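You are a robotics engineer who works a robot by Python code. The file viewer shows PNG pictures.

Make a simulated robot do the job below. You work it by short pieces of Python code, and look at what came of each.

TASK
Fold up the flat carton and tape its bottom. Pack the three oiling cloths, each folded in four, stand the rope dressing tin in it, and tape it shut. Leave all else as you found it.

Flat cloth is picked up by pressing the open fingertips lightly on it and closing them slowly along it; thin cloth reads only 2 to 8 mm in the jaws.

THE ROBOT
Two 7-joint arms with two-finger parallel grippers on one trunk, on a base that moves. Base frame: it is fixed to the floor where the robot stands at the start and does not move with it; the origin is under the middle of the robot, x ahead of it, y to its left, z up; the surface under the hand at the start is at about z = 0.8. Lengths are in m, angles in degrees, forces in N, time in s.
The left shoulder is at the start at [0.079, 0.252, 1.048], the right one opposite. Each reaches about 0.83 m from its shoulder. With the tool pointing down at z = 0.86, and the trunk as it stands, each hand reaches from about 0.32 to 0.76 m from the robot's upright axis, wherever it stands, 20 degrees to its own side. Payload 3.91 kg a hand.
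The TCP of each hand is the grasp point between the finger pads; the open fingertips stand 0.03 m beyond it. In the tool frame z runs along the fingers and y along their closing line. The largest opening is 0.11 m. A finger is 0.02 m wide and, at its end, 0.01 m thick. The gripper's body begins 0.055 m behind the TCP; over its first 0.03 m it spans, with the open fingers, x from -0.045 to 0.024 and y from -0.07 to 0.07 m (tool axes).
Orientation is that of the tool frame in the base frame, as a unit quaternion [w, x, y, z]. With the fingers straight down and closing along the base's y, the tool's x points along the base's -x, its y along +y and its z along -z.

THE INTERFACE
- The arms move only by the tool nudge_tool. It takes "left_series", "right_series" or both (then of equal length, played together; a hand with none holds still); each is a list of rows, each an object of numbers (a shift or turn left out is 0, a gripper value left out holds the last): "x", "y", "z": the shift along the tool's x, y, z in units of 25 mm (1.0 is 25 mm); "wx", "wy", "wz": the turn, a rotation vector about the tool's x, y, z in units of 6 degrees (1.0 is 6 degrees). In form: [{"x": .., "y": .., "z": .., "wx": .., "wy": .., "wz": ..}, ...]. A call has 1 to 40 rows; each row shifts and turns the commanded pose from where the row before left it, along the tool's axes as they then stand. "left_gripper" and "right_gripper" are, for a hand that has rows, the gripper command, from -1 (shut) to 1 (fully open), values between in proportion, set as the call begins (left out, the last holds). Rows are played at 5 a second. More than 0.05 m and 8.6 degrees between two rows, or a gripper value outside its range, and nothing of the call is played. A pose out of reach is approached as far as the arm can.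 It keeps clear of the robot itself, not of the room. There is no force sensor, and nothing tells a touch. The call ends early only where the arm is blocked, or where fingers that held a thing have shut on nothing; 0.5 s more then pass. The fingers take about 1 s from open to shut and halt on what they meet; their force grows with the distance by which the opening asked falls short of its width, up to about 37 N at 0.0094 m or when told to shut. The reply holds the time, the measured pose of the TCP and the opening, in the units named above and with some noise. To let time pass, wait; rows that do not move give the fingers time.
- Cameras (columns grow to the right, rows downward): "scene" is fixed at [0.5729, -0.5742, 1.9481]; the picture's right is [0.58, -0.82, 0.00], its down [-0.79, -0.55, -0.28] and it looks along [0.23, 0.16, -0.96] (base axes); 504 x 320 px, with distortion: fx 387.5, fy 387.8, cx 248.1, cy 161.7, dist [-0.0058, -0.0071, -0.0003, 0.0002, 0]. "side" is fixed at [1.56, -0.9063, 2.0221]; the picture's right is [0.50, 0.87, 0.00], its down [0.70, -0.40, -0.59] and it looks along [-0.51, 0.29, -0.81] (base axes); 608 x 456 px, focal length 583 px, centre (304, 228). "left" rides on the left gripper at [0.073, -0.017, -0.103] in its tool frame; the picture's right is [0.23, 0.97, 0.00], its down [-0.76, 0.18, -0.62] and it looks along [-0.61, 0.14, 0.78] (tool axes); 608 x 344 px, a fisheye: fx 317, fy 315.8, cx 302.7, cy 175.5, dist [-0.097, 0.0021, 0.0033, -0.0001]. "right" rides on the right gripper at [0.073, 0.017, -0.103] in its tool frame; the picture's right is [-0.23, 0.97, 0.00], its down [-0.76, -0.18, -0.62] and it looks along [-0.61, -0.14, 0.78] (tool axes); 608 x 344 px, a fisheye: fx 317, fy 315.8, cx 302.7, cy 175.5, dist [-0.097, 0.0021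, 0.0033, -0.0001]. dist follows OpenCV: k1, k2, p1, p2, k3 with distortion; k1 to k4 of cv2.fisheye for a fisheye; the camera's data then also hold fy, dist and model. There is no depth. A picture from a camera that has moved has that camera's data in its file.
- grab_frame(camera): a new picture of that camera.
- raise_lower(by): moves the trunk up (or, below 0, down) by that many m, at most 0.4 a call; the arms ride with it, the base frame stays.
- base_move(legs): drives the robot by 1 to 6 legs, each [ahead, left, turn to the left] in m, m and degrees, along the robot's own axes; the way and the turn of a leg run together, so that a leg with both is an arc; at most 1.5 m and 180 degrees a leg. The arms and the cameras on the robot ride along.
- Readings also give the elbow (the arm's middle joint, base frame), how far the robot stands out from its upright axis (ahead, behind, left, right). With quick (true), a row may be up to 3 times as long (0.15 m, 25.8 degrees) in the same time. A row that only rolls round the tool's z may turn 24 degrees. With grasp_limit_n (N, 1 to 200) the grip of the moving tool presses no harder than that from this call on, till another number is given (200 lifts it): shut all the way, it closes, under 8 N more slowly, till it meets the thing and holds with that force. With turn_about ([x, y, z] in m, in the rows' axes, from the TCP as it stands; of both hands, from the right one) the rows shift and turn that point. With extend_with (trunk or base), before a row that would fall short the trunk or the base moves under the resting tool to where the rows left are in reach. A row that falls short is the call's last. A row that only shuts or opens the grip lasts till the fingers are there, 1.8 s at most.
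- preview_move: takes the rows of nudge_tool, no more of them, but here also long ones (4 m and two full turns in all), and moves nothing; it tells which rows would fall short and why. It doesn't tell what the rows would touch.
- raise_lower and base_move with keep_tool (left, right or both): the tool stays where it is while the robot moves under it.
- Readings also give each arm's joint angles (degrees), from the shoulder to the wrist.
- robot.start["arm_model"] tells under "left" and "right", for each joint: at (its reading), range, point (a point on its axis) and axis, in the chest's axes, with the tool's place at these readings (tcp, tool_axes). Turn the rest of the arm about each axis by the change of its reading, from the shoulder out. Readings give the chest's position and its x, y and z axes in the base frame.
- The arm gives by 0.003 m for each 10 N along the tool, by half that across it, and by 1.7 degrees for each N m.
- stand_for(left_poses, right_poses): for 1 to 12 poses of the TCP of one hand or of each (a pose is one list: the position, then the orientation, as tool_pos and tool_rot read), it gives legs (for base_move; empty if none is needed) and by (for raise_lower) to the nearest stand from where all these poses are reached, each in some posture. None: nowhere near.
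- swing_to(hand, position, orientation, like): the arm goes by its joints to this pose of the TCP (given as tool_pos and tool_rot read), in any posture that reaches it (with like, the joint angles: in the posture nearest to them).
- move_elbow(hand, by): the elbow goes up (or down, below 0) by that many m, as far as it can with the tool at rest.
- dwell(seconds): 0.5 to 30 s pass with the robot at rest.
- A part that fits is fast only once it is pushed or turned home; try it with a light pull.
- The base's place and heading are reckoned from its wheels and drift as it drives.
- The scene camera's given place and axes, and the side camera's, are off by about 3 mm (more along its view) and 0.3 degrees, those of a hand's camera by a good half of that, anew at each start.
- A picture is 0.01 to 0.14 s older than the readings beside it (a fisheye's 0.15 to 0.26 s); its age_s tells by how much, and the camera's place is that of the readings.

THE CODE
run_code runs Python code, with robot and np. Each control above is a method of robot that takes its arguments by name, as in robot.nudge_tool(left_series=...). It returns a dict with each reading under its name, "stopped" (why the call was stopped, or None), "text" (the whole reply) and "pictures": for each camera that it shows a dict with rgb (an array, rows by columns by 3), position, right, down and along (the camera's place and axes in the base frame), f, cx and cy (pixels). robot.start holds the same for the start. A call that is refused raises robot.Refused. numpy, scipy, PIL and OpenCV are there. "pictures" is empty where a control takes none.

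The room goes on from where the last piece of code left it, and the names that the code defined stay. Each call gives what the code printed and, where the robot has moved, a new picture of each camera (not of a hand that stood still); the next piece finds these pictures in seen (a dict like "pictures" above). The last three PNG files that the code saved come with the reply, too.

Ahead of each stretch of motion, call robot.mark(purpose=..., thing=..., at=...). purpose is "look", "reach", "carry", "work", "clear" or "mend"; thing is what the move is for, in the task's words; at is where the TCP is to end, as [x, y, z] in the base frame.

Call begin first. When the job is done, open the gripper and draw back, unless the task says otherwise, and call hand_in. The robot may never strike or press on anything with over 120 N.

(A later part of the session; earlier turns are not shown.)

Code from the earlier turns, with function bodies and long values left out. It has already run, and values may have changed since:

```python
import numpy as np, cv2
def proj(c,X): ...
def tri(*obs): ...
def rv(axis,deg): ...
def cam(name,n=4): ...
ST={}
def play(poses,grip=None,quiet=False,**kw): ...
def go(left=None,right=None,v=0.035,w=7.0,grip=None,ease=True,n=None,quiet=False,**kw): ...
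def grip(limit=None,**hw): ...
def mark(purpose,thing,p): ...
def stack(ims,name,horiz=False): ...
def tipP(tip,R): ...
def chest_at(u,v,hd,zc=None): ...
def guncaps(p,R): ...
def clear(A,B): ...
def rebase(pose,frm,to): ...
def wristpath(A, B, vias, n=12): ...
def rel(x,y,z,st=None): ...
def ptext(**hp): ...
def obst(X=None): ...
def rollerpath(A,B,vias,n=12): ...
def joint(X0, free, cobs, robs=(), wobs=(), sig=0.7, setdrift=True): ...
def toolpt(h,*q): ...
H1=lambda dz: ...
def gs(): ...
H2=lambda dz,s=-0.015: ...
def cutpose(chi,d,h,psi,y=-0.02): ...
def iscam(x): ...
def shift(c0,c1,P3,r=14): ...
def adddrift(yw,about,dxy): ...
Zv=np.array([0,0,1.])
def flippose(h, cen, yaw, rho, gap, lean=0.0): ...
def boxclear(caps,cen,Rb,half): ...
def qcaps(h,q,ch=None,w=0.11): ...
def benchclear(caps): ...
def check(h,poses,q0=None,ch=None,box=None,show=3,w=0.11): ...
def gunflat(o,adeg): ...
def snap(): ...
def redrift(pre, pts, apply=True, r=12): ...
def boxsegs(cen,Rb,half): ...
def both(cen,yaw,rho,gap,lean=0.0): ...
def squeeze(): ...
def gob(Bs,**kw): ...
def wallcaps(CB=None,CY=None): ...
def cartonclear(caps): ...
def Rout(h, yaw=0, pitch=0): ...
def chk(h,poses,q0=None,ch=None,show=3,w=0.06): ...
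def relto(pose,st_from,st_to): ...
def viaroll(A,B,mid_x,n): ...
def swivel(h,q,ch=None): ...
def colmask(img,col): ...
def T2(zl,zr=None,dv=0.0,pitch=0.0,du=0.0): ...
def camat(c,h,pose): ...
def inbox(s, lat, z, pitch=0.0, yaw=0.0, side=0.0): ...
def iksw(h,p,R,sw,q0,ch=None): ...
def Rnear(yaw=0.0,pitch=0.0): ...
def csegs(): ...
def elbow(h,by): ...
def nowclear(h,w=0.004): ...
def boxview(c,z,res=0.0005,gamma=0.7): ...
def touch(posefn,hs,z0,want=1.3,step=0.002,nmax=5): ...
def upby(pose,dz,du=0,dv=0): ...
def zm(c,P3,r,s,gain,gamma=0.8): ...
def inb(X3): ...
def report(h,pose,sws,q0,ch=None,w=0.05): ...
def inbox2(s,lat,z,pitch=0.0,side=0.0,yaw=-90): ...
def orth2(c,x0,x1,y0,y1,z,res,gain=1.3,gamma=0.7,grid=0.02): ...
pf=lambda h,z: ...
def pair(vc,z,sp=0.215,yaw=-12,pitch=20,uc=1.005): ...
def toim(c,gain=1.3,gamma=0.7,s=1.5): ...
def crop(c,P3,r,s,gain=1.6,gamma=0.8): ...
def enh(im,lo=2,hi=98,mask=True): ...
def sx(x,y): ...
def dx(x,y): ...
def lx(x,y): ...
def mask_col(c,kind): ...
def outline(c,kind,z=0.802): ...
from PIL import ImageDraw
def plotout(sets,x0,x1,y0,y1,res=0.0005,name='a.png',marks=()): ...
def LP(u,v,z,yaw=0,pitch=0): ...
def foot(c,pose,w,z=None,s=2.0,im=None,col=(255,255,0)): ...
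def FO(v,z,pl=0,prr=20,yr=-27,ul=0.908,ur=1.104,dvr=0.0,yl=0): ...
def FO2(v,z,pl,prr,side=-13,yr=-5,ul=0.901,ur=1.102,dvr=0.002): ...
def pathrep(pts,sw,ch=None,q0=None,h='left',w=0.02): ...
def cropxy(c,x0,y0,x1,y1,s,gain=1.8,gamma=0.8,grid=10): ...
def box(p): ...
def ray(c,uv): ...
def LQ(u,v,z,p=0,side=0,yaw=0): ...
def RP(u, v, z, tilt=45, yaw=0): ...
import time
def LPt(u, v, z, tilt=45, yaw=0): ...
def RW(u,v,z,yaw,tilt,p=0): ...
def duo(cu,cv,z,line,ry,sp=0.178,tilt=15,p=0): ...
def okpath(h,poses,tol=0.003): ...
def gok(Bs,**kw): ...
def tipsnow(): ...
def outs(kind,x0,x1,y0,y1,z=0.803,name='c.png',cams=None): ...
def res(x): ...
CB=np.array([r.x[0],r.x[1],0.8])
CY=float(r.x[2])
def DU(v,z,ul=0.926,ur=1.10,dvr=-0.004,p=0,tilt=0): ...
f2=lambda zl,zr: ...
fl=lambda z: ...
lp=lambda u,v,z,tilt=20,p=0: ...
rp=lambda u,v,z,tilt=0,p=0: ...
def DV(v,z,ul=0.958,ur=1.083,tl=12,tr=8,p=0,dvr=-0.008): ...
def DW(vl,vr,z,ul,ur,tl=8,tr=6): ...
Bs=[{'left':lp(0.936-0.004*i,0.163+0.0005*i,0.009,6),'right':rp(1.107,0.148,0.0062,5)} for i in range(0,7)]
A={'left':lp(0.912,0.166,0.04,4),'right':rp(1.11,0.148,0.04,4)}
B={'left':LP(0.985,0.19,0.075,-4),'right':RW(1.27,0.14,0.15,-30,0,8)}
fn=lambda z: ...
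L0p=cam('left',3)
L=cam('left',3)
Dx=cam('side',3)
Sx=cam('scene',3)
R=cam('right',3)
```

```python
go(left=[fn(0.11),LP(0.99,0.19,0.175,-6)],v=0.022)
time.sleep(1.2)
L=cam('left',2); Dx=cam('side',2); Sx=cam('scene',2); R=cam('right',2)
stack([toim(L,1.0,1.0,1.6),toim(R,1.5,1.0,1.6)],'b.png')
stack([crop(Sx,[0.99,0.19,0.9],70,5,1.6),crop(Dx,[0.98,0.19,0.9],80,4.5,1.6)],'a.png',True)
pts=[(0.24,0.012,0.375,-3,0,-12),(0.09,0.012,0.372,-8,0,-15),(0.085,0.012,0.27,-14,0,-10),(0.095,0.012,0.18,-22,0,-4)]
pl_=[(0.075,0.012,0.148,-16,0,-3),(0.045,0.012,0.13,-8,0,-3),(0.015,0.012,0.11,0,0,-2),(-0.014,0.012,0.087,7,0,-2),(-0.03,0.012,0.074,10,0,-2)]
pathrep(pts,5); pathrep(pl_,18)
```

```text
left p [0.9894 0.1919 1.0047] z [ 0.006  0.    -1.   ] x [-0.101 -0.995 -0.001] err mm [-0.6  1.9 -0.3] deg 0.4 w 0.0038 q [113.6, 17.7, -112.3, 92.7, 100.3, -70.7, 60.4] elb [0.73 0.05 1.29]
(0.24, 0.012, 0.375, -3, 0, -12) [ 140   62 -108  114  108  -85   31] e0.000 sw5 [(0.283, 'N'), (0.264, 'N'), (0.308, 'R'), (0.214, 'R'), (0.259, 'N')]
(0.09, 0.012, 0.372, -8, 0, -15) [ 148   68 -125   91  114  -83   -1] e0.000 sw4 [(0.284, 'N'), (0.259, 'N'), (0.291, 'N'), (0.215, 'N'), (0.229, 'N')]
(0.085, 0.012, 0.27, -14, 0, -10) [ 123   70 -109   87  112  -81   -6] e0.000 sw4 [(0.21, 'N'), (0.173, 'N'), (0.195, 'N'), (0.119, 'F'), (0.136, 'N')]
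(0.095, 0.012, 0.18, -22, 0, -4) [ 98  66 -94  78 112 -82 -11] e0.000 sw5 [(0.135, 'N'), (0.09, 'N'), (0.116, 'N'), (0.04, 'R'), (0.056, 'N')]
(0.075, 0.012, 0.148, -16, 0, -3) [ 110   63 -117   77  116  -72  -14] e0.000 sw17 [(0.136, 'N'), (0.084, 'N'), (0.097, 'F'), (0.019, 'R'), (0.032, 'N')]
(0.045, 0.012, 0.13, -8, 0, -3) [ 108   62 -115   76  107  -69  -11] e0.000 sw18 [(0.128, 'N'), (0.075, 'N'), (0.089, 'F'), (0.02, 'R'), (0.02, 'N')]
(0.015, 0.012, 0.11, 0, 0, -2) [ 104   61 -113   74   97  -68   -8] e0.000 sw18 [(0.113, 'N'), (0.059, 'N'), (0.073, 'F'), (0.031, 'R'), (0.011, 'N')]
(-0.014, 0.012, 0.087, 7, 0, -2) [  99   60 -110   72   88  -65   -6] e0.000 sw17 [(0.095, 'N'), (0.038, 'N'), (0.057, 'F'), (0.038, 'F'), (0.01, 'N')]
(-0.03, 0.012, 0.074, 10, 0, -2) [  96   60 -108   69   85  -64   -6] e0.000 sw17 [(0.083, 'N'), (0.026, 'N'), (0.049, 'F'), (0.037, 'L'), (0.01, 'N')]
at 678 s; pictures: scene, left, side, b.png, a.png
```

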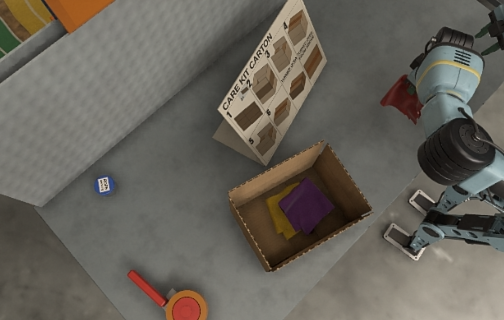

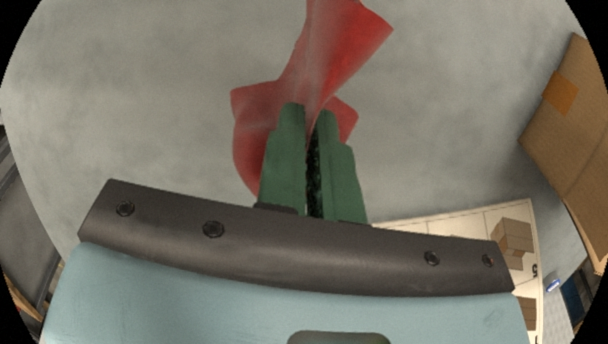

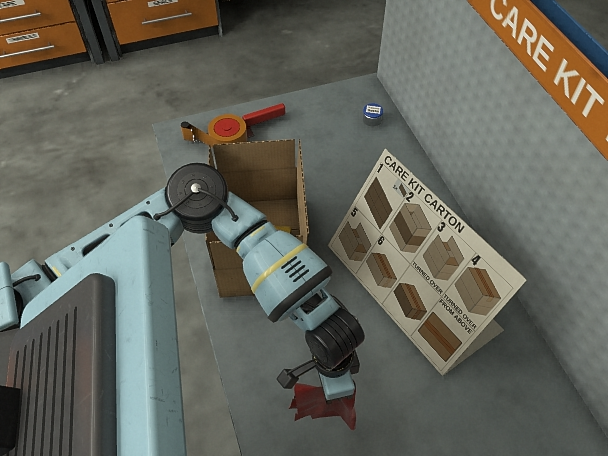

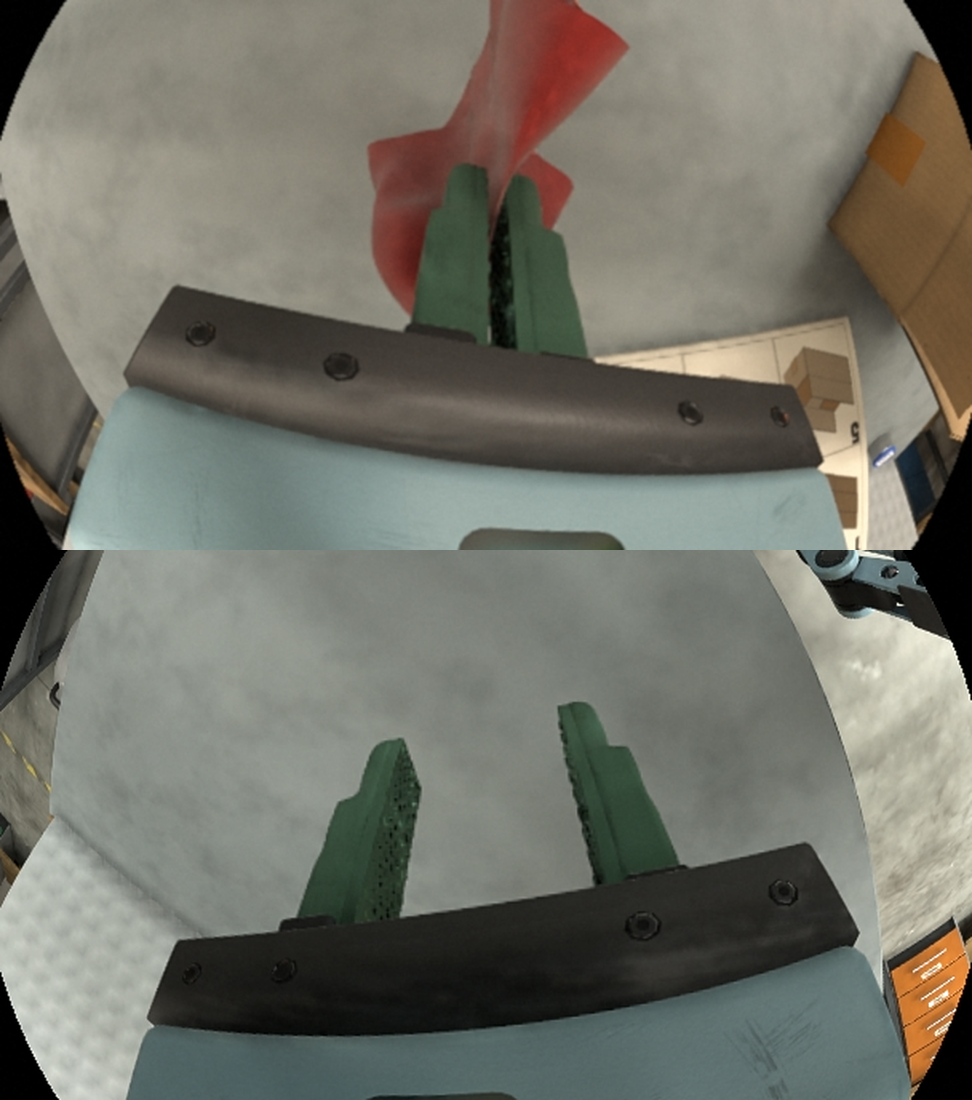

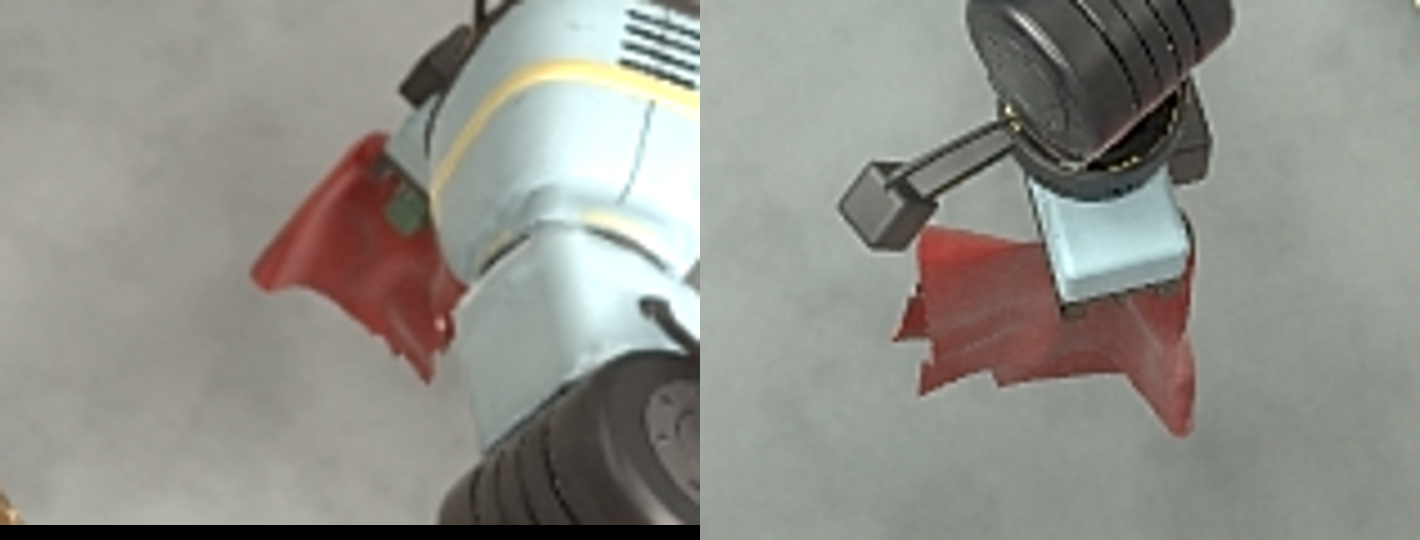

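```python
pts=[(0.24,0.012,0.375,-3,0,-12),(0.08,0.012,0.372,-6,0,-15),(0.078,0.012,0.28,-12,0,-10),(0.10,0.012,0.185,-23,0,-4)]
path=[LP(0.90,0.15,0.29,-12)]+[inbox(*p) for p in pts]
if okpath('left',path):
    ok=go(left=path,v=0.03)
    nowclear('left')
Dx=cam('side',3); Sx=cam('scene',3); L=cam('left',3)
toim(L,1.2,1.0,1.6).save('b.png')
```

```text
left p [0.6172 0.1706 1.0112] z [ 0.4   -0.034 -0.916] x [-0.252 -0.965 -0.074] err mm [-0.1  0.7 -1.3] deg 0.4 w 0.0038 q [109.8, 64.6, -110.2, 78.0, 120.3, -77.4, -13.8] elb [ 0.53 -0.12  1.25]
sw 13 clear [0.148, 0.101, 0.117, 0.042, 0.058]
at 684 s; pictures: scene, left, side, b.png
```

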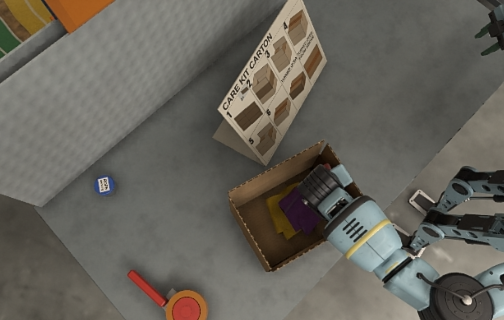

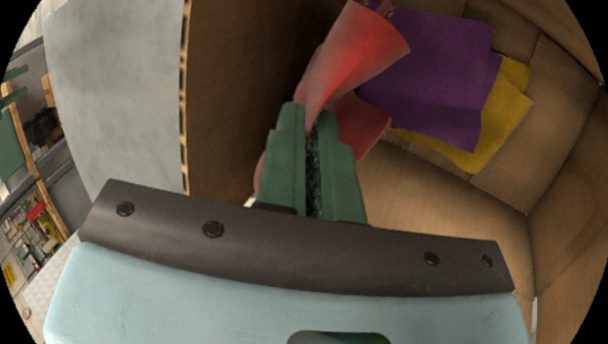

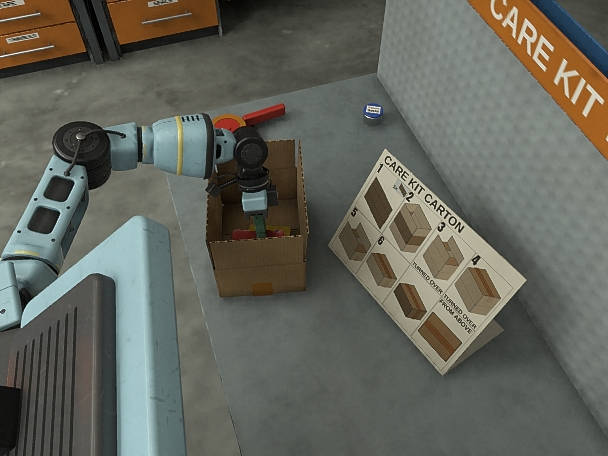

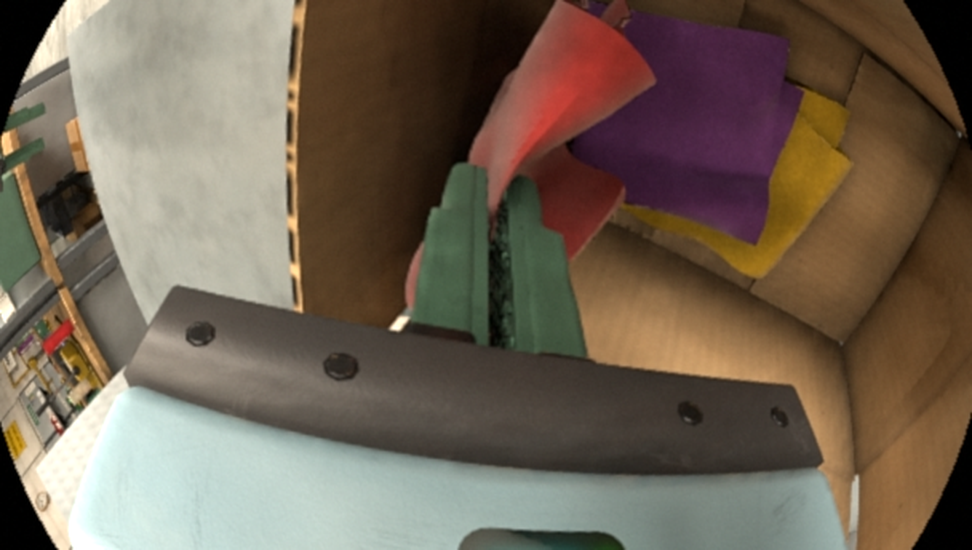

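```python
pl_=[(0.095,0.012,0.155,-23,0,-3),(0.07,0.012,0.138,-16,0,-3),(0.042,0.012,0.124,-8,0,-3),(0.012,0.012,0.107,0,0,-2)]
pathrep(pl_[:2],10)
ok=go(left=[inbox(*p) for p in pl_],v=0.014)
nowclear('left')
Dx=cam('side',3); Sx=cam('scene',3); L=cam('left',3)
toim(L,1.3,0.9,1.6).save('b.png')
sw=swivel('left',np.array(ST['left_joint angles']))
pathrep([(-0.016,0.012,0.086,7,0,-2),(-0.035,0.012,0.074,10,0,-2)],sw-3)
```

```text
(0.095, 0.012, 0.155, -23, 0, -3) [ 100   64 -101   75  116  -79  -14] e0.000 sw10 [(0.122, 'N'), (0.074, 'N'), (0.095, 'F'), (0.021, 'R'), (0.035, 'N')]
(0.07, 0.012, 0.138, -16, 0, -3) [  98   64 -100   75  108  -76  -13] e0.000 sw10 [(0.117, 'N'), (0.067, 'N'), (0.09, 'F'), (0.017, 'R'), (0.024, 'N')]
left p [0.544  0.1911 0.9347] z [ 0.011  0.035 -0.999] x [-0.254 -0.967 -0.037] err mm [ 0.3  1.  -2.3] deg 0.2 w 0.0038 q [107.8, 59.8, -119.7, 73.0, 101.0, -64.7, -9.6] elb [ 0.55 -0.1   1.24]
sw 23 clear [0.114, 0.06, 0.069, 0.034, 0.012]
(-0.016, 0.012, 0.086, 7, 0, -2) [ 101   60 -112   71   90  -64   -7] e0.000 sw19 [(0.096, 'N'), (0.039, 'N'), (0.057, 'F'), (0.038, 'F'), (0.01, 'N')]
(-0.035, 0.012, 0.074, 10, 0, -2) [  97   59 -110   68   86  -63   -7] e0.000 sw19 [(0.084, 'N'), (0.027, 'N'), (0.049, 'F'), (0.032, 'L'), (0.01, 'N')]
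at 687 s; pictures: scene, left, side, b.png
```

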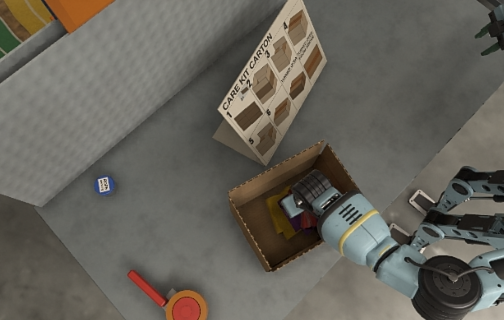

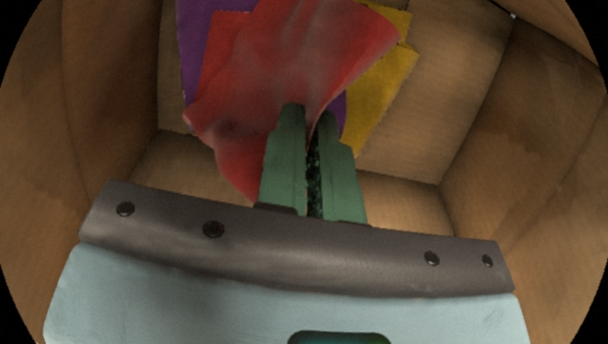

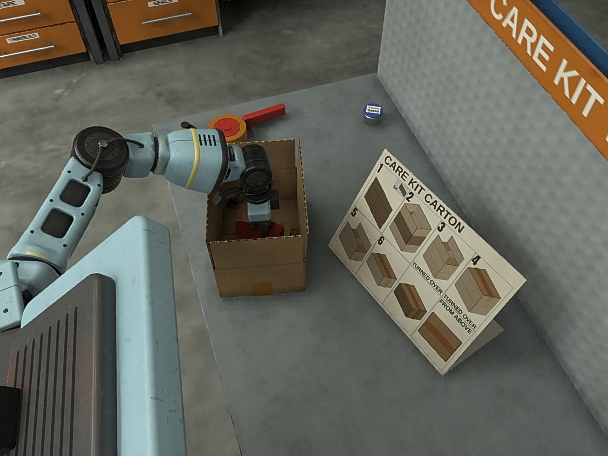

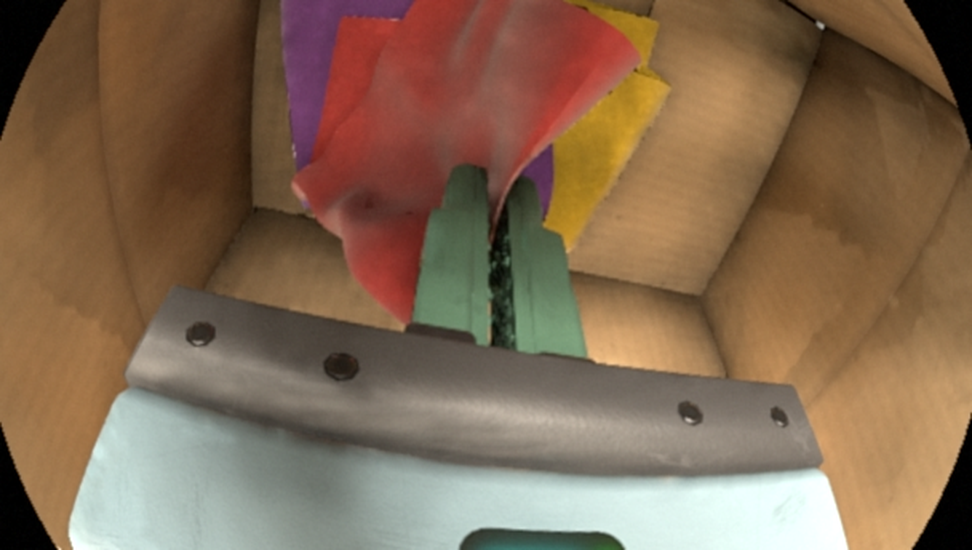

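```python
ok=go(left=[inbox(*p) for p in [(-0.016,0.012,0.087,7,0,-2),(-0.034,0.012,0.074,10,0,-2)]],v=0.014)
nowclear('left')
Sx=cam('scene',4); L=cam('left',3)
toim(L,1.3,0.9,1.6).save('b.png'); cropxy(Sx,235,165,345,250,8,2.0).save('a.png')
```

```text
left p [0.5039 0.2006 0.9015] z [-0.159  0.078 -0.984] x [-0.247 -0.968 -0.037] err mm [-0.4  0.1 -2. ] deg 0.4 w 0.0038 q [103.7, 57.3, -121.6, 68.0, 92.2, -58.2, -6.6] elb [ 0.55 -0.09  1.23]
sw 27 clear [0.09, 0.032, 0.048, 0.032, 0.01]
at 688 s; pictures: scene, left, side, b.png, a.png
```

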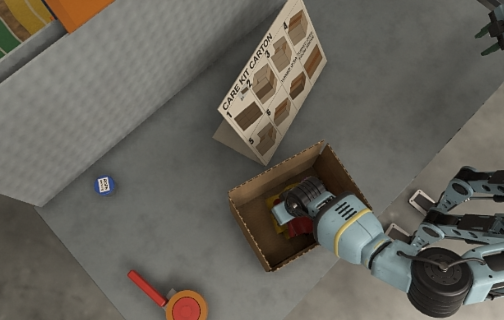

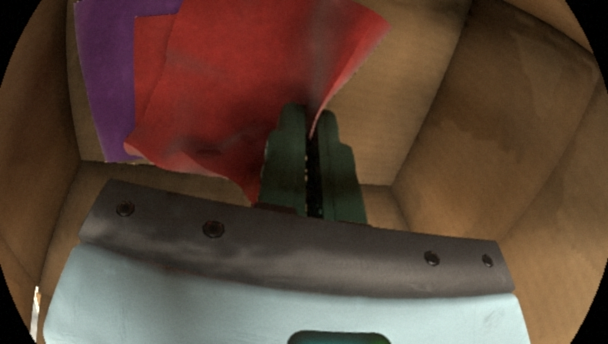

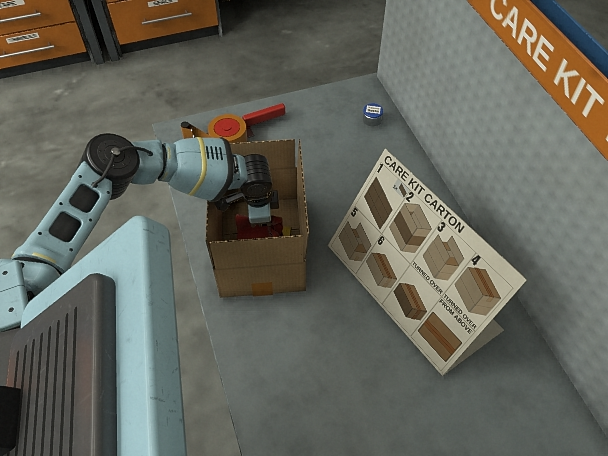

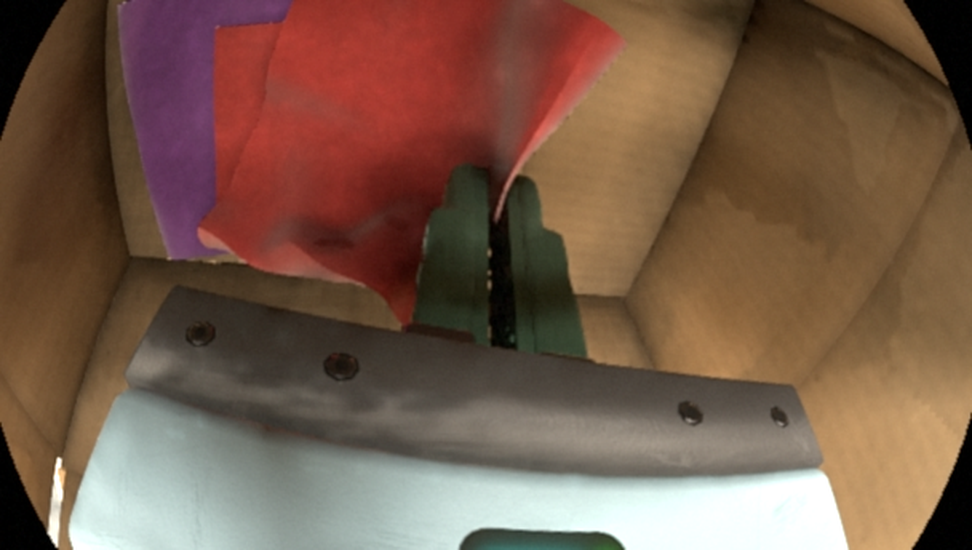

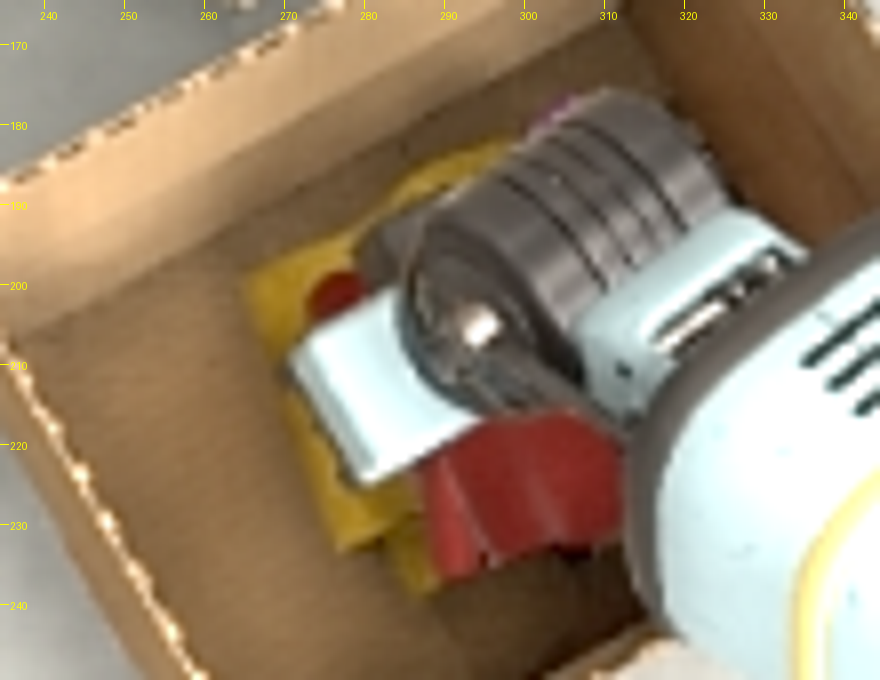

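```python
pathrep([(-0.046,0.012,0.066,13,0,-2)],24)
ok=go(left=[inbox(-0.046,0.012,0.066,13,0,-2)],v=0.01)
mark('clear','red oiling cloth',inbox(-0.04,0.012,0.30,5,0,-8)[0])
grip(200,left=0.028)
L1p=cam('left',3)
ok=go(left=[inbox(-0.052,0.012,0.10,13,0,-2),inbox(-0.03,0.012,0.20,6,0,-5),inbox(0.0,0.012,0.29,2,0,-10)],v=0.03)
L=cam('left',3); Sx=cam('scene',4); Dx=cam('side',4)
stack([toim(L1p,1.3,0.9,1.5),toim(L,1.3,0.9,1.5)],'b.png'); boxview(Sx,0.04).save('a.png')
```

```text
(-0.046, 0.012, 0.066, 13, 0, -2) [  99   58 -116   67   86  -59   -5] e0.000 sw24 [(0.081, 'N'), (0.022, 'N'), (0.045, 'F'), (0.027, 'L'), (0.01, 'N')]
left p [0.4944 0.2036 0.8926] z [-0.205  0.087 -0.975] x [-0.25  -0.968 -0.034] err mm [ 0.2  0.4 -2.6] deg 0.4 w 0.0038 q [102.5, 56.3, -122.2, 66.4, 89.9, -56.6, -5.4] elb [ 0.56 -0.08  1.22]
left p [0.4945 0.2038 0.8926] z [-0.203  0.088 -0.975] x [-0.25  -0.968 -0.036] err mm [ 0.3  0.7 -2.6] deg 0.4 w 0.0277 q [102.5, 56.3, -122.2, 66.4, 89.9, -56.6, -5.4] elb [ 0.56 -0.08  1.22]
left p [0.5318 0.1897 1.1175] z [ 0.011  0.181 -0.983] x [-0.243 -0.953 -0.179] err mm [-0.3  0.8 -2. ] deg 0.5 w 0.0277 q [126.8, 68.1, -112.4, 81.0, 98.2, -81.2, -8.0] elb [ 0.53 -0.15  1.29]
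at 692 s; pictures: scene, left, side, b.png, a.png
```

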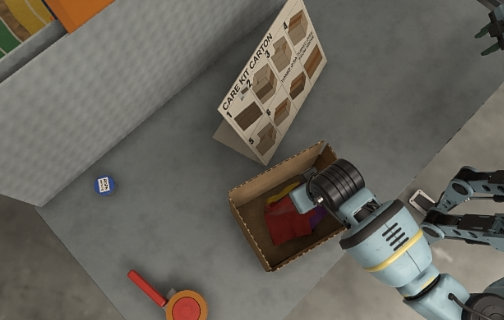

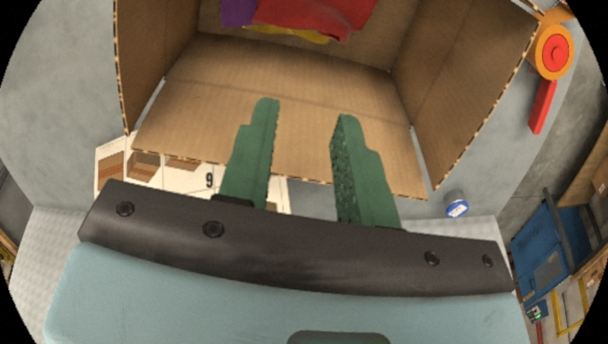

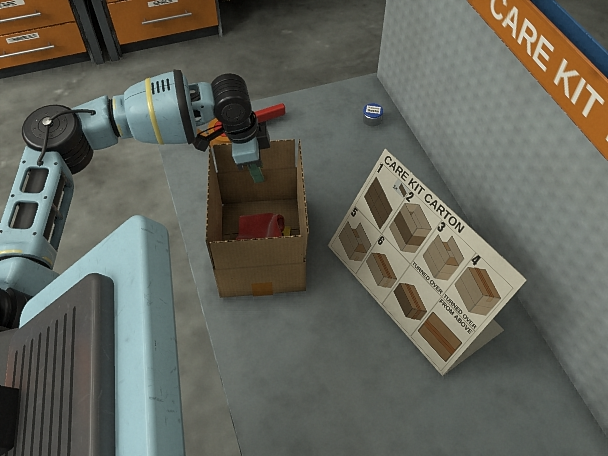

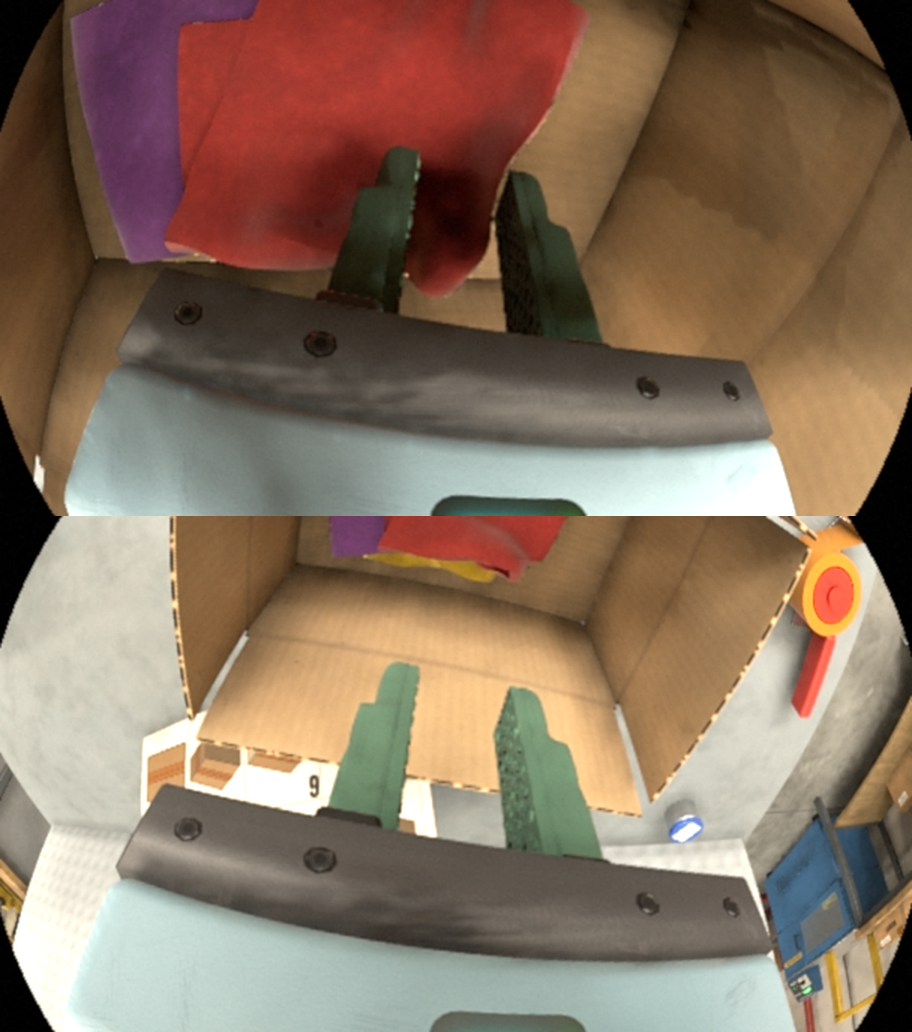

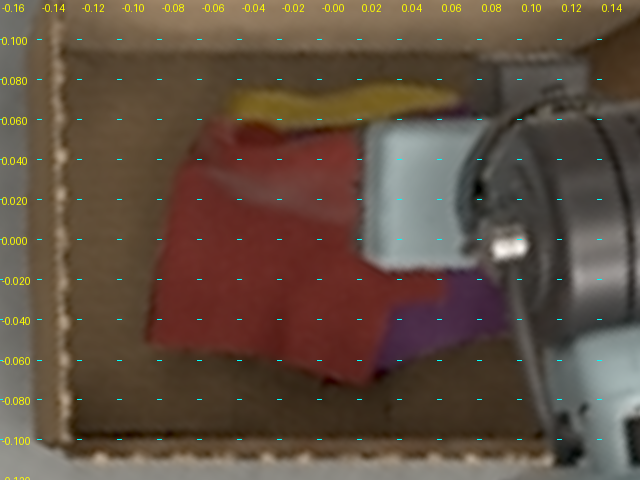

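```python
Sx=cam('scene',10); Dx=cam('side',10); L=cam('left',6)
stack([cropxy(Sx,85,165,125,205,12,1.3),cropxy(Dx,353,93,393,133,12,1.3),cropxy(L,435,180,475,220,12,1.3)],'a.png',True)
print(robot.start['arm_model']['left']['range'])
```

```text
[[-66.0, 170.0], [-23.0, 147.0], [-147.0, 147.0], [2.0, 144.0], [-164.0, 164.0], [-115.0, 115.0], [-172.0, 172.0]]
at 692 s; pictures: a.png
```

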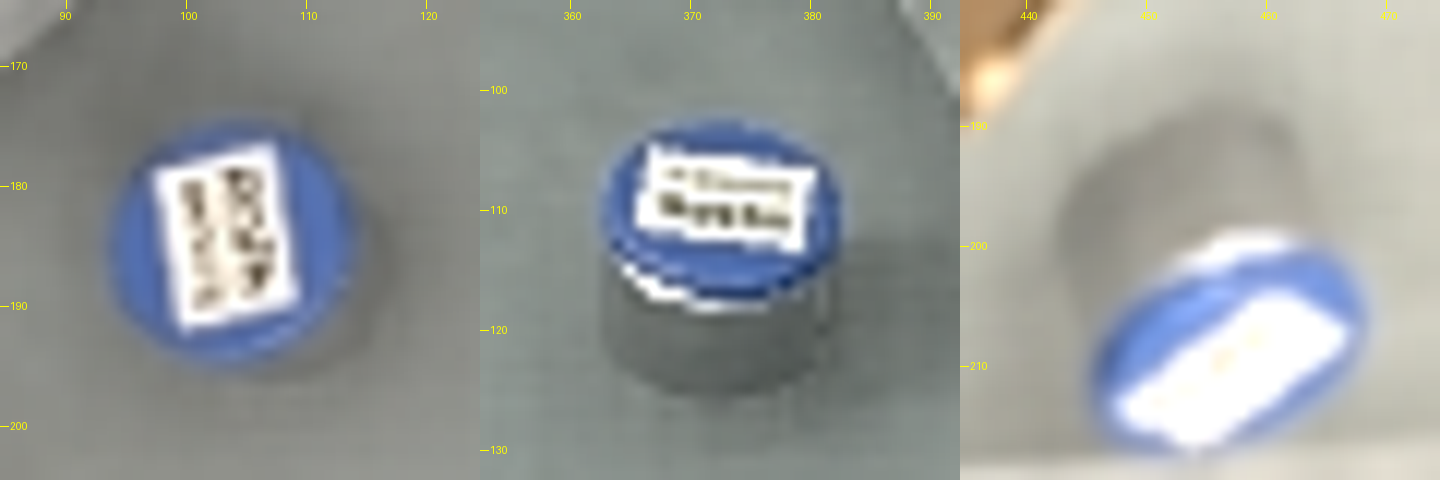

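```python
pT,e=tri((Sx,(103.4,184.3)),(Dx,(372.7,109.0))); print(pT,e, tri((Sx,(103.4,184.3)),(Dx,(372.7,109.0)),(L,(457,210))))
def circ(c,cen,r,n=60): 
    a=np.linspace(0,2*np.pi,n); return np.asarray(proj(c,np.array(cen)+r*np.stack([np.cos(a),np.sin(a),0*a],1)))
def drawc(c,x0,y0,cs,s=12,w=40,gain=1.3):
    im=cropxy(c,x0,y0,x0+w,y0+w,s,gain); d=ImageDraw.Draw(im)
    for cen,r in cs:
        uv=circ(c,cen,r); d.line([((p[0]-x0+.5)*s,(p[1]-y0+.5)*s) for p in uv],fill=(255,0,0))
    return im
for r_ in (0.029,):
    cs=[(pT,r_),((pT[0],pT[1],0.80),r_-0.001)]
    stack([drawc(Sx,85,165,cs),drawc(Dx,353,93,cs),drawc(L,435,180,cs)],'a.png',True)
```

```text
[0.1965 0.6265 0.8417] 0.0005554219805019038 (array([0.1994, 0.625 , 0.8479]), np.float64(0.002831650200001434))
at 692 s; pictures: a.png
```

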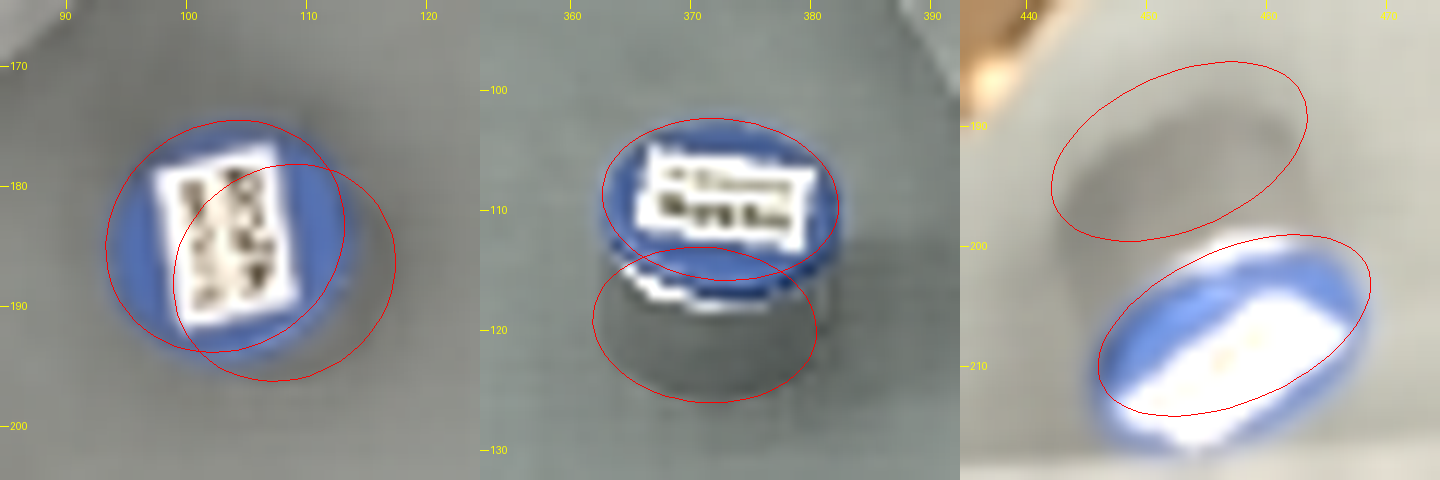

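```python
TIN=np.array([0.1965,0.6265,0.80])
def tinpose(base,az,tilt,zt=0.012,fw=0.008):
    # fingers lean by tilt toward azimuth az (deg from +u); camera on the lower, trailing side. tip zt above the tin's base, fw beyond its axis
    d=np.array([np.cos(np.radians(az)),np.sin(np.radians(az)),0]); t_=np.radians(tilt)
    z=np.sin(t_)*d-np.cos(t_)*np.array([0,0,1.0]); x=-np.cos(t_)*d-np.sin(t_)*np.array([0,0,1.0])
    Rm=np.stack([x,np.cross(z,x),z],1)
    return tipP(np.asarray(base)+fw*d+np.array([0,0,zt]),Rm)
def boxp(s,lat,z): return CB+rv(Zv,CY)@np.array([s,lat,z])
TILT=24
place=tinpose(boxp(-0.103,0.018,0.0135),CY+180,TILT)
def scan(h,pose,st,sws=(0,10,20,30,40,50),q0s=None,zc=None):
    ch=chest_at(*st) if zc is None else chest_at(*st,zc); out=[]
    for sw in sws:
        best=None
        for q0 in q0s:
            q,e,s_=iksw(h,pose[0],pose[1],sw,np.array(q0,float),ch)
            if e<0.002:
                caps=qcaps(h,q,ch,0.07); cl=[float(cartonclear([c])[0]) for c in caps[1:6]]
                best=(sw,np.round(q).astype(int).tolist(),np.round(cl,3).tolist()); break
        if best: out.append(best)
    return out
for st in [(0.45,-0.17,70),(0.55,-0.2,80),(0.7,-0.2,90),(0.85,-0.2,100),(0.9,-0.2,120)]:
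    print('L',st)
    for o in scan('left',place,st,q0s=[[100,55,-115,90,85,-55,70],[80,40,-100,110,70,-80,140]]): print('   ',o)
```

```text
L (0.45, -0.17, 70)
L (0.55, -0.2, 80)
    (0, [82, 29, -101, 102, 60, -97, 164], [0.014, -0.04, 0.022, -0.012, 0.041])
    (10, [90, 27, -112, 102, 66, -90, 168], [0.029, -0.026, 0.022, -0.012, 0.041])
L (0.7, -0.2, 90)
    (0, [78, 41, -96, 104, 52, -93, 145], [-0.005, -0.031, 0.022, -0.012, 0.041])
    (10, [88, 39, -109, 104, 57, -87, 149], [0.016, -0.017, 0.022, -0.012, 0.041])
    (20, [97, 36, -121, 104, 63, -80, 153], [0.038, -0.004, 0.022, -0.012, 0.041])
    (30, [104, 31, -131, 104, 68, -72, 157], [0.06, 0.01, 0.022, -0.012, 0.041])
    (40, [110, 26, -141, 104, 72, -64, 160], [0.078, 0.024, 0.022, -0.012, 0.041])
L (0.85, -0.2, 100)
    (0, [76, 45, -89, 93, 48, -85, 120], [0.013, -0.043, 0.022, -0.012, 0.041])
    (10, [86, 45, -103, 93, 54, -79, 125], [0.024, -0.029, 0.022, -0.012, 0.041])
    (20, [95, 42, -117, 93, 60, -72, 129], [0.038, -0.015, 0.022, -0.012, 0.041])
    (30, [103, 38, -129, 93, 65, -66, 133], [0.053, -0.002, 0.022, -0.012, 0.041])
    (40, [109, 34, -140, 93, 70, -59, 136], [0.069, 0.011, 0.022, -0.012, 0.041])
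L (0.9, -0.2, 120)
    (0, [83, 18, -95, 64, 53, -75, 101], [0.022, -0.044, 0.022, -0.012, 0.041])
    (10, [88, 17, -105, 64, 60, -70, 104], [0.028, -0.035, 0.022, -0.012, 0.041])
    (20, [93, 16, -115, 64, 68, -65, 106], [0.036, -0.026, 0.022, -0.012, 0.041])
    (30, [98, 13, -125, 64, 75, -60, 108], [0.044, -0.017, 0.022, -0.012, 0.041])
    (40, [102, 10, -134, 64, 83, -55, 109], [0.052, -0.008, 0.022, -0.012, 0.041])
    (50, [105, 6, -144, 64, 91, -49, 110], [0.059, -0.0, 0.022, -0.012, 0.041])
at 692 s; pictures: none, as the robot has not moved
```

```python
BODY=np.array([[x,y,z] for x in (-0.028,0.024) for y in (-0.07,0.07) for z in (-0.085,-0.055)]+[[-0.046,y,z] for y in (-0.025,0.025) for z in (-0.10,-0.058)]+[[x,y,z] for x in (-0.03,0.03) for y in (-0.05,0.05) for z in (-0.125,)])
def bodyclear(pose,w=0.075,top=0.237):
    p,Rm=pose
    pts=np.vstack([BODY,[[x,sg*(w/2+tk),z] for x in (-0.01,0.01) for sg in (-1,1) for z,tk in ((0.03,0.01),(-0.05,0.018))]])
    Q=(rv(Zv,CY).T@((p+pts@Rm.T)-CB).T).T
    m=np.minimum(0.137-np.abs(Q[:,0]),0.098-np.abs(Q[:,1]))
    m=np.where(Q[:,2]>top,np.maximum(m,Q[:,2]-top),m)
    return float(m.min()), float(Q[:len(BODY),2].min())
res_=[]
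for st in [(0.62,-0.15,85),(0.70,-0.15,90),(0.78,-0.15,90),(0.70,-0.15,80),(0.8,-0.16,100)]:
    ch=chest_at(*st)
    for daz in (0,-15,15):
        for tilt in (14,22):
            for lat in (0.018,):
                pose=tinpose(boxp(-0.103,lat,0.0135),CY+180+daz,tilt,0.018,0.004)
                bc=bodyclear(pose)
                row=[]
                for sw in (15,25,35):
                    q,e,s_=iksw('left',pose[0],pose[1],sw,np.array([100,40,-120,105,65,-75,150.]),ch)
                    caps=qcaps('left',q,ch,0.07); cl=[float(cartonclear([c])[0]) for c in (caps[1],caps[2],caps[3],caps[5])]
                    row.append('sw%d e%.2f q7 %d cl %s'%(sw,e,q[6],np.round(cl,3).tolist()))
                print(st,daz,tilt,np.round(bc,3),' | '.join(row))
```

```text
(0.62, -0.15, 85) 0 14 [0.007 0.108] sw15 e0.00 q7 166 cl [0.065, -0.005, 0.022, 0.041] | sw25 e0.17 q7 168 cl [0.076, 0.006, 0.022, 0.041] | sw35 e1.00 q7 168 cl [0.078, 0.007, 0.022, 0.04]
(0.62, -0.15, 85) 0 22 [0.01  0.101] sw15 e0.22 q7 168 cl [0.04, -0.017, 0.022, 0.041] | sw25 e0.87 q7 168 cl [0.041, -0.016, 0.021, 0.041] | sw35 e1.54 q7 168 cl [0.042, -0.016, 0.021, 0.04]
(0.62, -0.15, 85) -15 14 [0.001 0.108] sw15 e0.00 q7 153 cl [0.067, -0.005, 0.025, 0.068] | sw25 e0.00 q7 158 cl [0.08, 0.008, 0.025, 0.068] | sw35 e0.00 q7 162 cl [0.094, 0.021, 0.025, 0.068]
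(0.62, -0.15, 85) -15 22 [0.009 0.101] sw15 e0.00 q7 159 cl [0.048, -0.013, 0.038, 0.072] | sw25 e0.00 q7 164 cl [0.063, 0.002, 0.038, 0.072] | sw35 e0.00 q7 168 cl [0.08, 0.016, 0.038, 0.072]
(0.62, -0.15, 85) 15 14 [0.    0.108] sw15 e1.30 q7 168 cl [0.032, -0.035, 0.009, 0.015] | sw25 e1.87 q7 168 cl [0.033, -0.035, 0.009, 0.015] | sw35 e2.46 q7 168 cl [0.034, -0.034, 0.008, 0.015]
(0.62, -0.15, 85) 15 22 [-0.003  0.101] sw15 e1.38 q7 168 cl [0.0, -0.052, 0.001, 0.011] | sw25 e1.87 q7 168 cl [0.001, -0.052, 0.001, 0.011] | sw35 e2.37 q7 168 cl [0.002, -0.052, 0.0, 0.011]
(0.7, -0.15, 90) 0 14 [0.007 0.108] sw15 e0.00 q7 153 cl [0.054, -0.006, 0.022, 0.041] | sw25 e0.00 q7 157 cl [0.073, 0.008, 0.022, 0.041] | sw35 e0.00 q7 160 cl [0.089, 0.022, 0.022, 0.041]
(0.7, -0.15, 90) 0 22 [0.01  0.101] sw15 e0.00 q7 158 cl [0.04, -0.009, 0.022, 0.041] | sw25 e0.00 q7 162 cl [0.06, 0.005, 0.022, 0.041] | sw35 e0.00 q7 166 cl [0.078, 0.02, 0.022, 0.041]
(0.7, -0.15, 90) -15 14 [0.001 0.108] sw15 e0.00 q7 140 cl [0.054, -0.006, 0.025, 0.068] | sw25 e0.00 q7 145 cl [0.073, 0.008, 0.025, 0.068] | sw35 e0.00 q7 149 cl [0.09, 0.021, 0.025, 0.068]
(0.7, -0.15, 90) -15 22 [0.009 0.101] sw15 e0.00 q7 147 cl [0.04, -0.011, 0.038, 0.072] | sw25 e0.00 q7 152 cl [0.061, 0.003, 0.038, 0.072] | sw35 e0.00 q7 157 cl [0.079, 0.018, 0.038, 0.072]
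(0.7, -0.15, 90) 15 14 [0.    0.108] sw15 e0.00 q7 165 cl [0.054, -0.006, 0.01, 0.016] | sw25 e0.00 q7 168 cl [0.072, 0.008, 0.01, 0.016] | sw35 e0.79 q7 168 cl [0.077, 0.012, 0.009, 0.015]
(0.7, -0.15, 90) 15 22 [-0.003  0.101] sw15 e0.01 q7 168 cl [0.039, -0.009, 0.002, 0.012] | sw25 e0.75 q7 168 cl [0.041, -0.009, 0.001, 0.011] | sw35 e1.51 q7 168 cl [0.042, -0.008, 0.001, 0.011]
(0.78, -0.15, 90) 0 14 [0.007 0.108] sw15 e0.00 q7 140 cl [0.043, -0.004, 0.022, 0.041] | sw25 e0.00 q7 145 cl [0.064, 0.01, 0.022, 0.041] | sw35 e0.00 q7 149 cl [0.084, 0.024, 0.022, 0.041]
(0.78, -0.15, 90) 0 22 [0.01  0.101] sw15 e0.00 q7 147 cl [0.033, -0.003, 0.022, 0.041] | sw25 e0.00 q7 152 cl [0.056, 0.01, 0.022, 0.041] | sw35 e0.00 q7 156 cl [0.078, 0.024, 0.022, 0.041]
(0.78, -0.15, 90) -15 14 [0.001 0.108] sw15 e0.00 q7 127 cl [0.045, -0.005, 0.025, 0.068] | sw25 e0.00 q7 132 cl [0.064, 0.01, 0.025, 0.068] | sw35 e0.00 q7 137 cl [0.084, 0.023, 0.025, 0.068]
(0.78, -0.15, 90) -15 22 [0.009 0.101] sw15 e0.00 q7 134 cl [0.033, -0.012, 0.038, 0.072] | sw25 e0.00 q7 140 cl [0.054, 0.005, 0.038, 0.072] | sw35 e0.00 q7 146 cl [0.076, 0.021, 0.038, 0.072]
(0.78, -0.15, 90) 15 14 [0.    0.108] sw15 e0.00 q7 153 cl [0.042, -0.004, 0.01, 0.016] | sw25 e0.00 q7 156 cl [0.064, 0.01, 0.01, 0.016] | sw35 e0.00 q7 160 cl [0.086, 0.024, 0.01, 0.016]
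(0.78, -0.15, 90) 15 22 [-0.003  0.101] sw15 e0.00 q7 158 cl [0.035, -0.003, 0.002, 0.012] | sw25 e0.00 q7 162 cl [0.058, 0.01, 0.002, 0.012] | sw35 e0.00 q7 165 cl [0.078, 0.024, 0.002, 0.012]
(0.7, -0.15, 80) 0 14 [0.007 0.108] sw15 e0.00 q7 158 cl [0.059, -0.006, 0.022, 0.041] | sw25 e0.00 q7 162 cl [0.076, 0.008, 0.022, 0.041] | sw35 e0.00 q7 167 cl [0.091, 0.021, 0.022, 0.041]
(0.7, -0.15, 80) 0 22 [0.01  0.101] sw15 e0.00 q7 164 cl [0.042, -0.012, 0.022, 0.041] | sw25 e0.01 q7 168 cl [0.06, 0.003, 0.022, 0.041] | sw35 e0.61 q7 168 cl [0.061, 0.003, 0.022, 0.041]
(0.7, -0.15, 80) -15 14 [0.001 0.108] sw15 e0.00 q7 145 cl [0.06, -0.006, 0.025, 0.068] | sw25 e0.00 q7 150 cl [0.077, 0.008, 0.025, 0.068] | sw35 e0.01 q7 155 cl [0.09, 0.019, 0.025, 0.068]
(0.7, -0.15, 80) -15 22 [0.009 0.101] sw15 e0.00 q7 152 cl [0.044, -0.014, 0.038, 0.072] | sw25 e0.00 q7 158 cl [0.061, 0.001, 0.038, 0.072] | sw35 e0.00 q7 164 cl [0.078, 0.015, 0.038, 0.072]
(0.7, -0.15, 80) 15 14 [0.    0.108] sw15 e0.20 q7 168 cl [0.053, -0.01, 0.01, 0.015] | sw25 e0.85 q7 168 cl [0.054, -0.009, 0.009, 0.015] | sw35 e1.51 q7 168 cl [0.055, -0.009, 0.009, 0.015]
(0.7, -0.15, 80) 15 22 [-0.003  0.101] sw15 e0.68 q7 168 cl [0.018, -0.029, 0.001, 0.011] | sw25 e1.23 q7 168 cl [0.019, -0.029, 0.001, 0.011] | sw35 e1.77 q7 168 cl [0.02, -0.029, 0.001, 0.011]
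(0.8, -0.16, 100) 0 14 [0.007 0.108] sw15 e0.00 q7 131 cl [0.042, -0.005, 0.022, 0.041] | sw25 e0.00 q7 134 cl [0.061, 0.01, 0.022, 0.041] | sw35 e0.00 q7 137 cl [0.08, 0.025, 0.022, 0.041]
(0.8, -0.16, 100) 0 22 [0.01  0.101] sw15 e0.00 q7 137 cl [0.034, -0.009, 0.022, 0.041] | sw25 e0.00 q7 142 cl [0.053, 0.006, 0.022, 0.041] | sw35 e0.00 q7 145 cl [0.073, 0.021, 0.022, 0.041]
(0.8, -0.16, 100) -15 14 [0.001 0.108] sw15 e0.00 q7 118 cl [0.046, -0.008, 0.025, 0.068] | sw25 e0.00 q7 122 cl [0.063, 0.007, 0.025, 0.068] | sw35 e0.00 q7 125 cl [0.081, 0.021, 0.025, 0.068]
(0.8, -0.16, 100) -15 22 [0.009 0.101] sw15 e0.00 q7 125 cl [0.038, -0.016, 0.038, 0.072] | sw25 e0.00 q7 131 cl [0.055, -0.001, 0.038, 0.072] | sw35 e0.00 q7 136 cl [0.073, 0.014, 0.038, 0.072]
(0.8, -0.16, 100) 15 14 [0.    0.108] sw15 e0.00 q7 143 cl [0.04, 0.0, 0.01, 0.016] | sw25 e0.00 q7 146 cl [0.06, 0.013, 0.01, 0.016] | sw35 e0.00 q7 148 cl [0.079, 0.026, 0.01, 0.016]
(0.8, -0.16, 100) 15 22 [-0.003  0.101] sw15 e0.00 q7 148 cl [0.032, -0.0, 0.002, 0.012] | sw25 e0.00 q7 152 cl [0.053, 0.016, 0.002, 0.012] | sw35 e0.00 q7 154 cl [0.073, 0.03, 0.002, 0.012]
at 692 s; pictures: none, as the robot has not moved
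```

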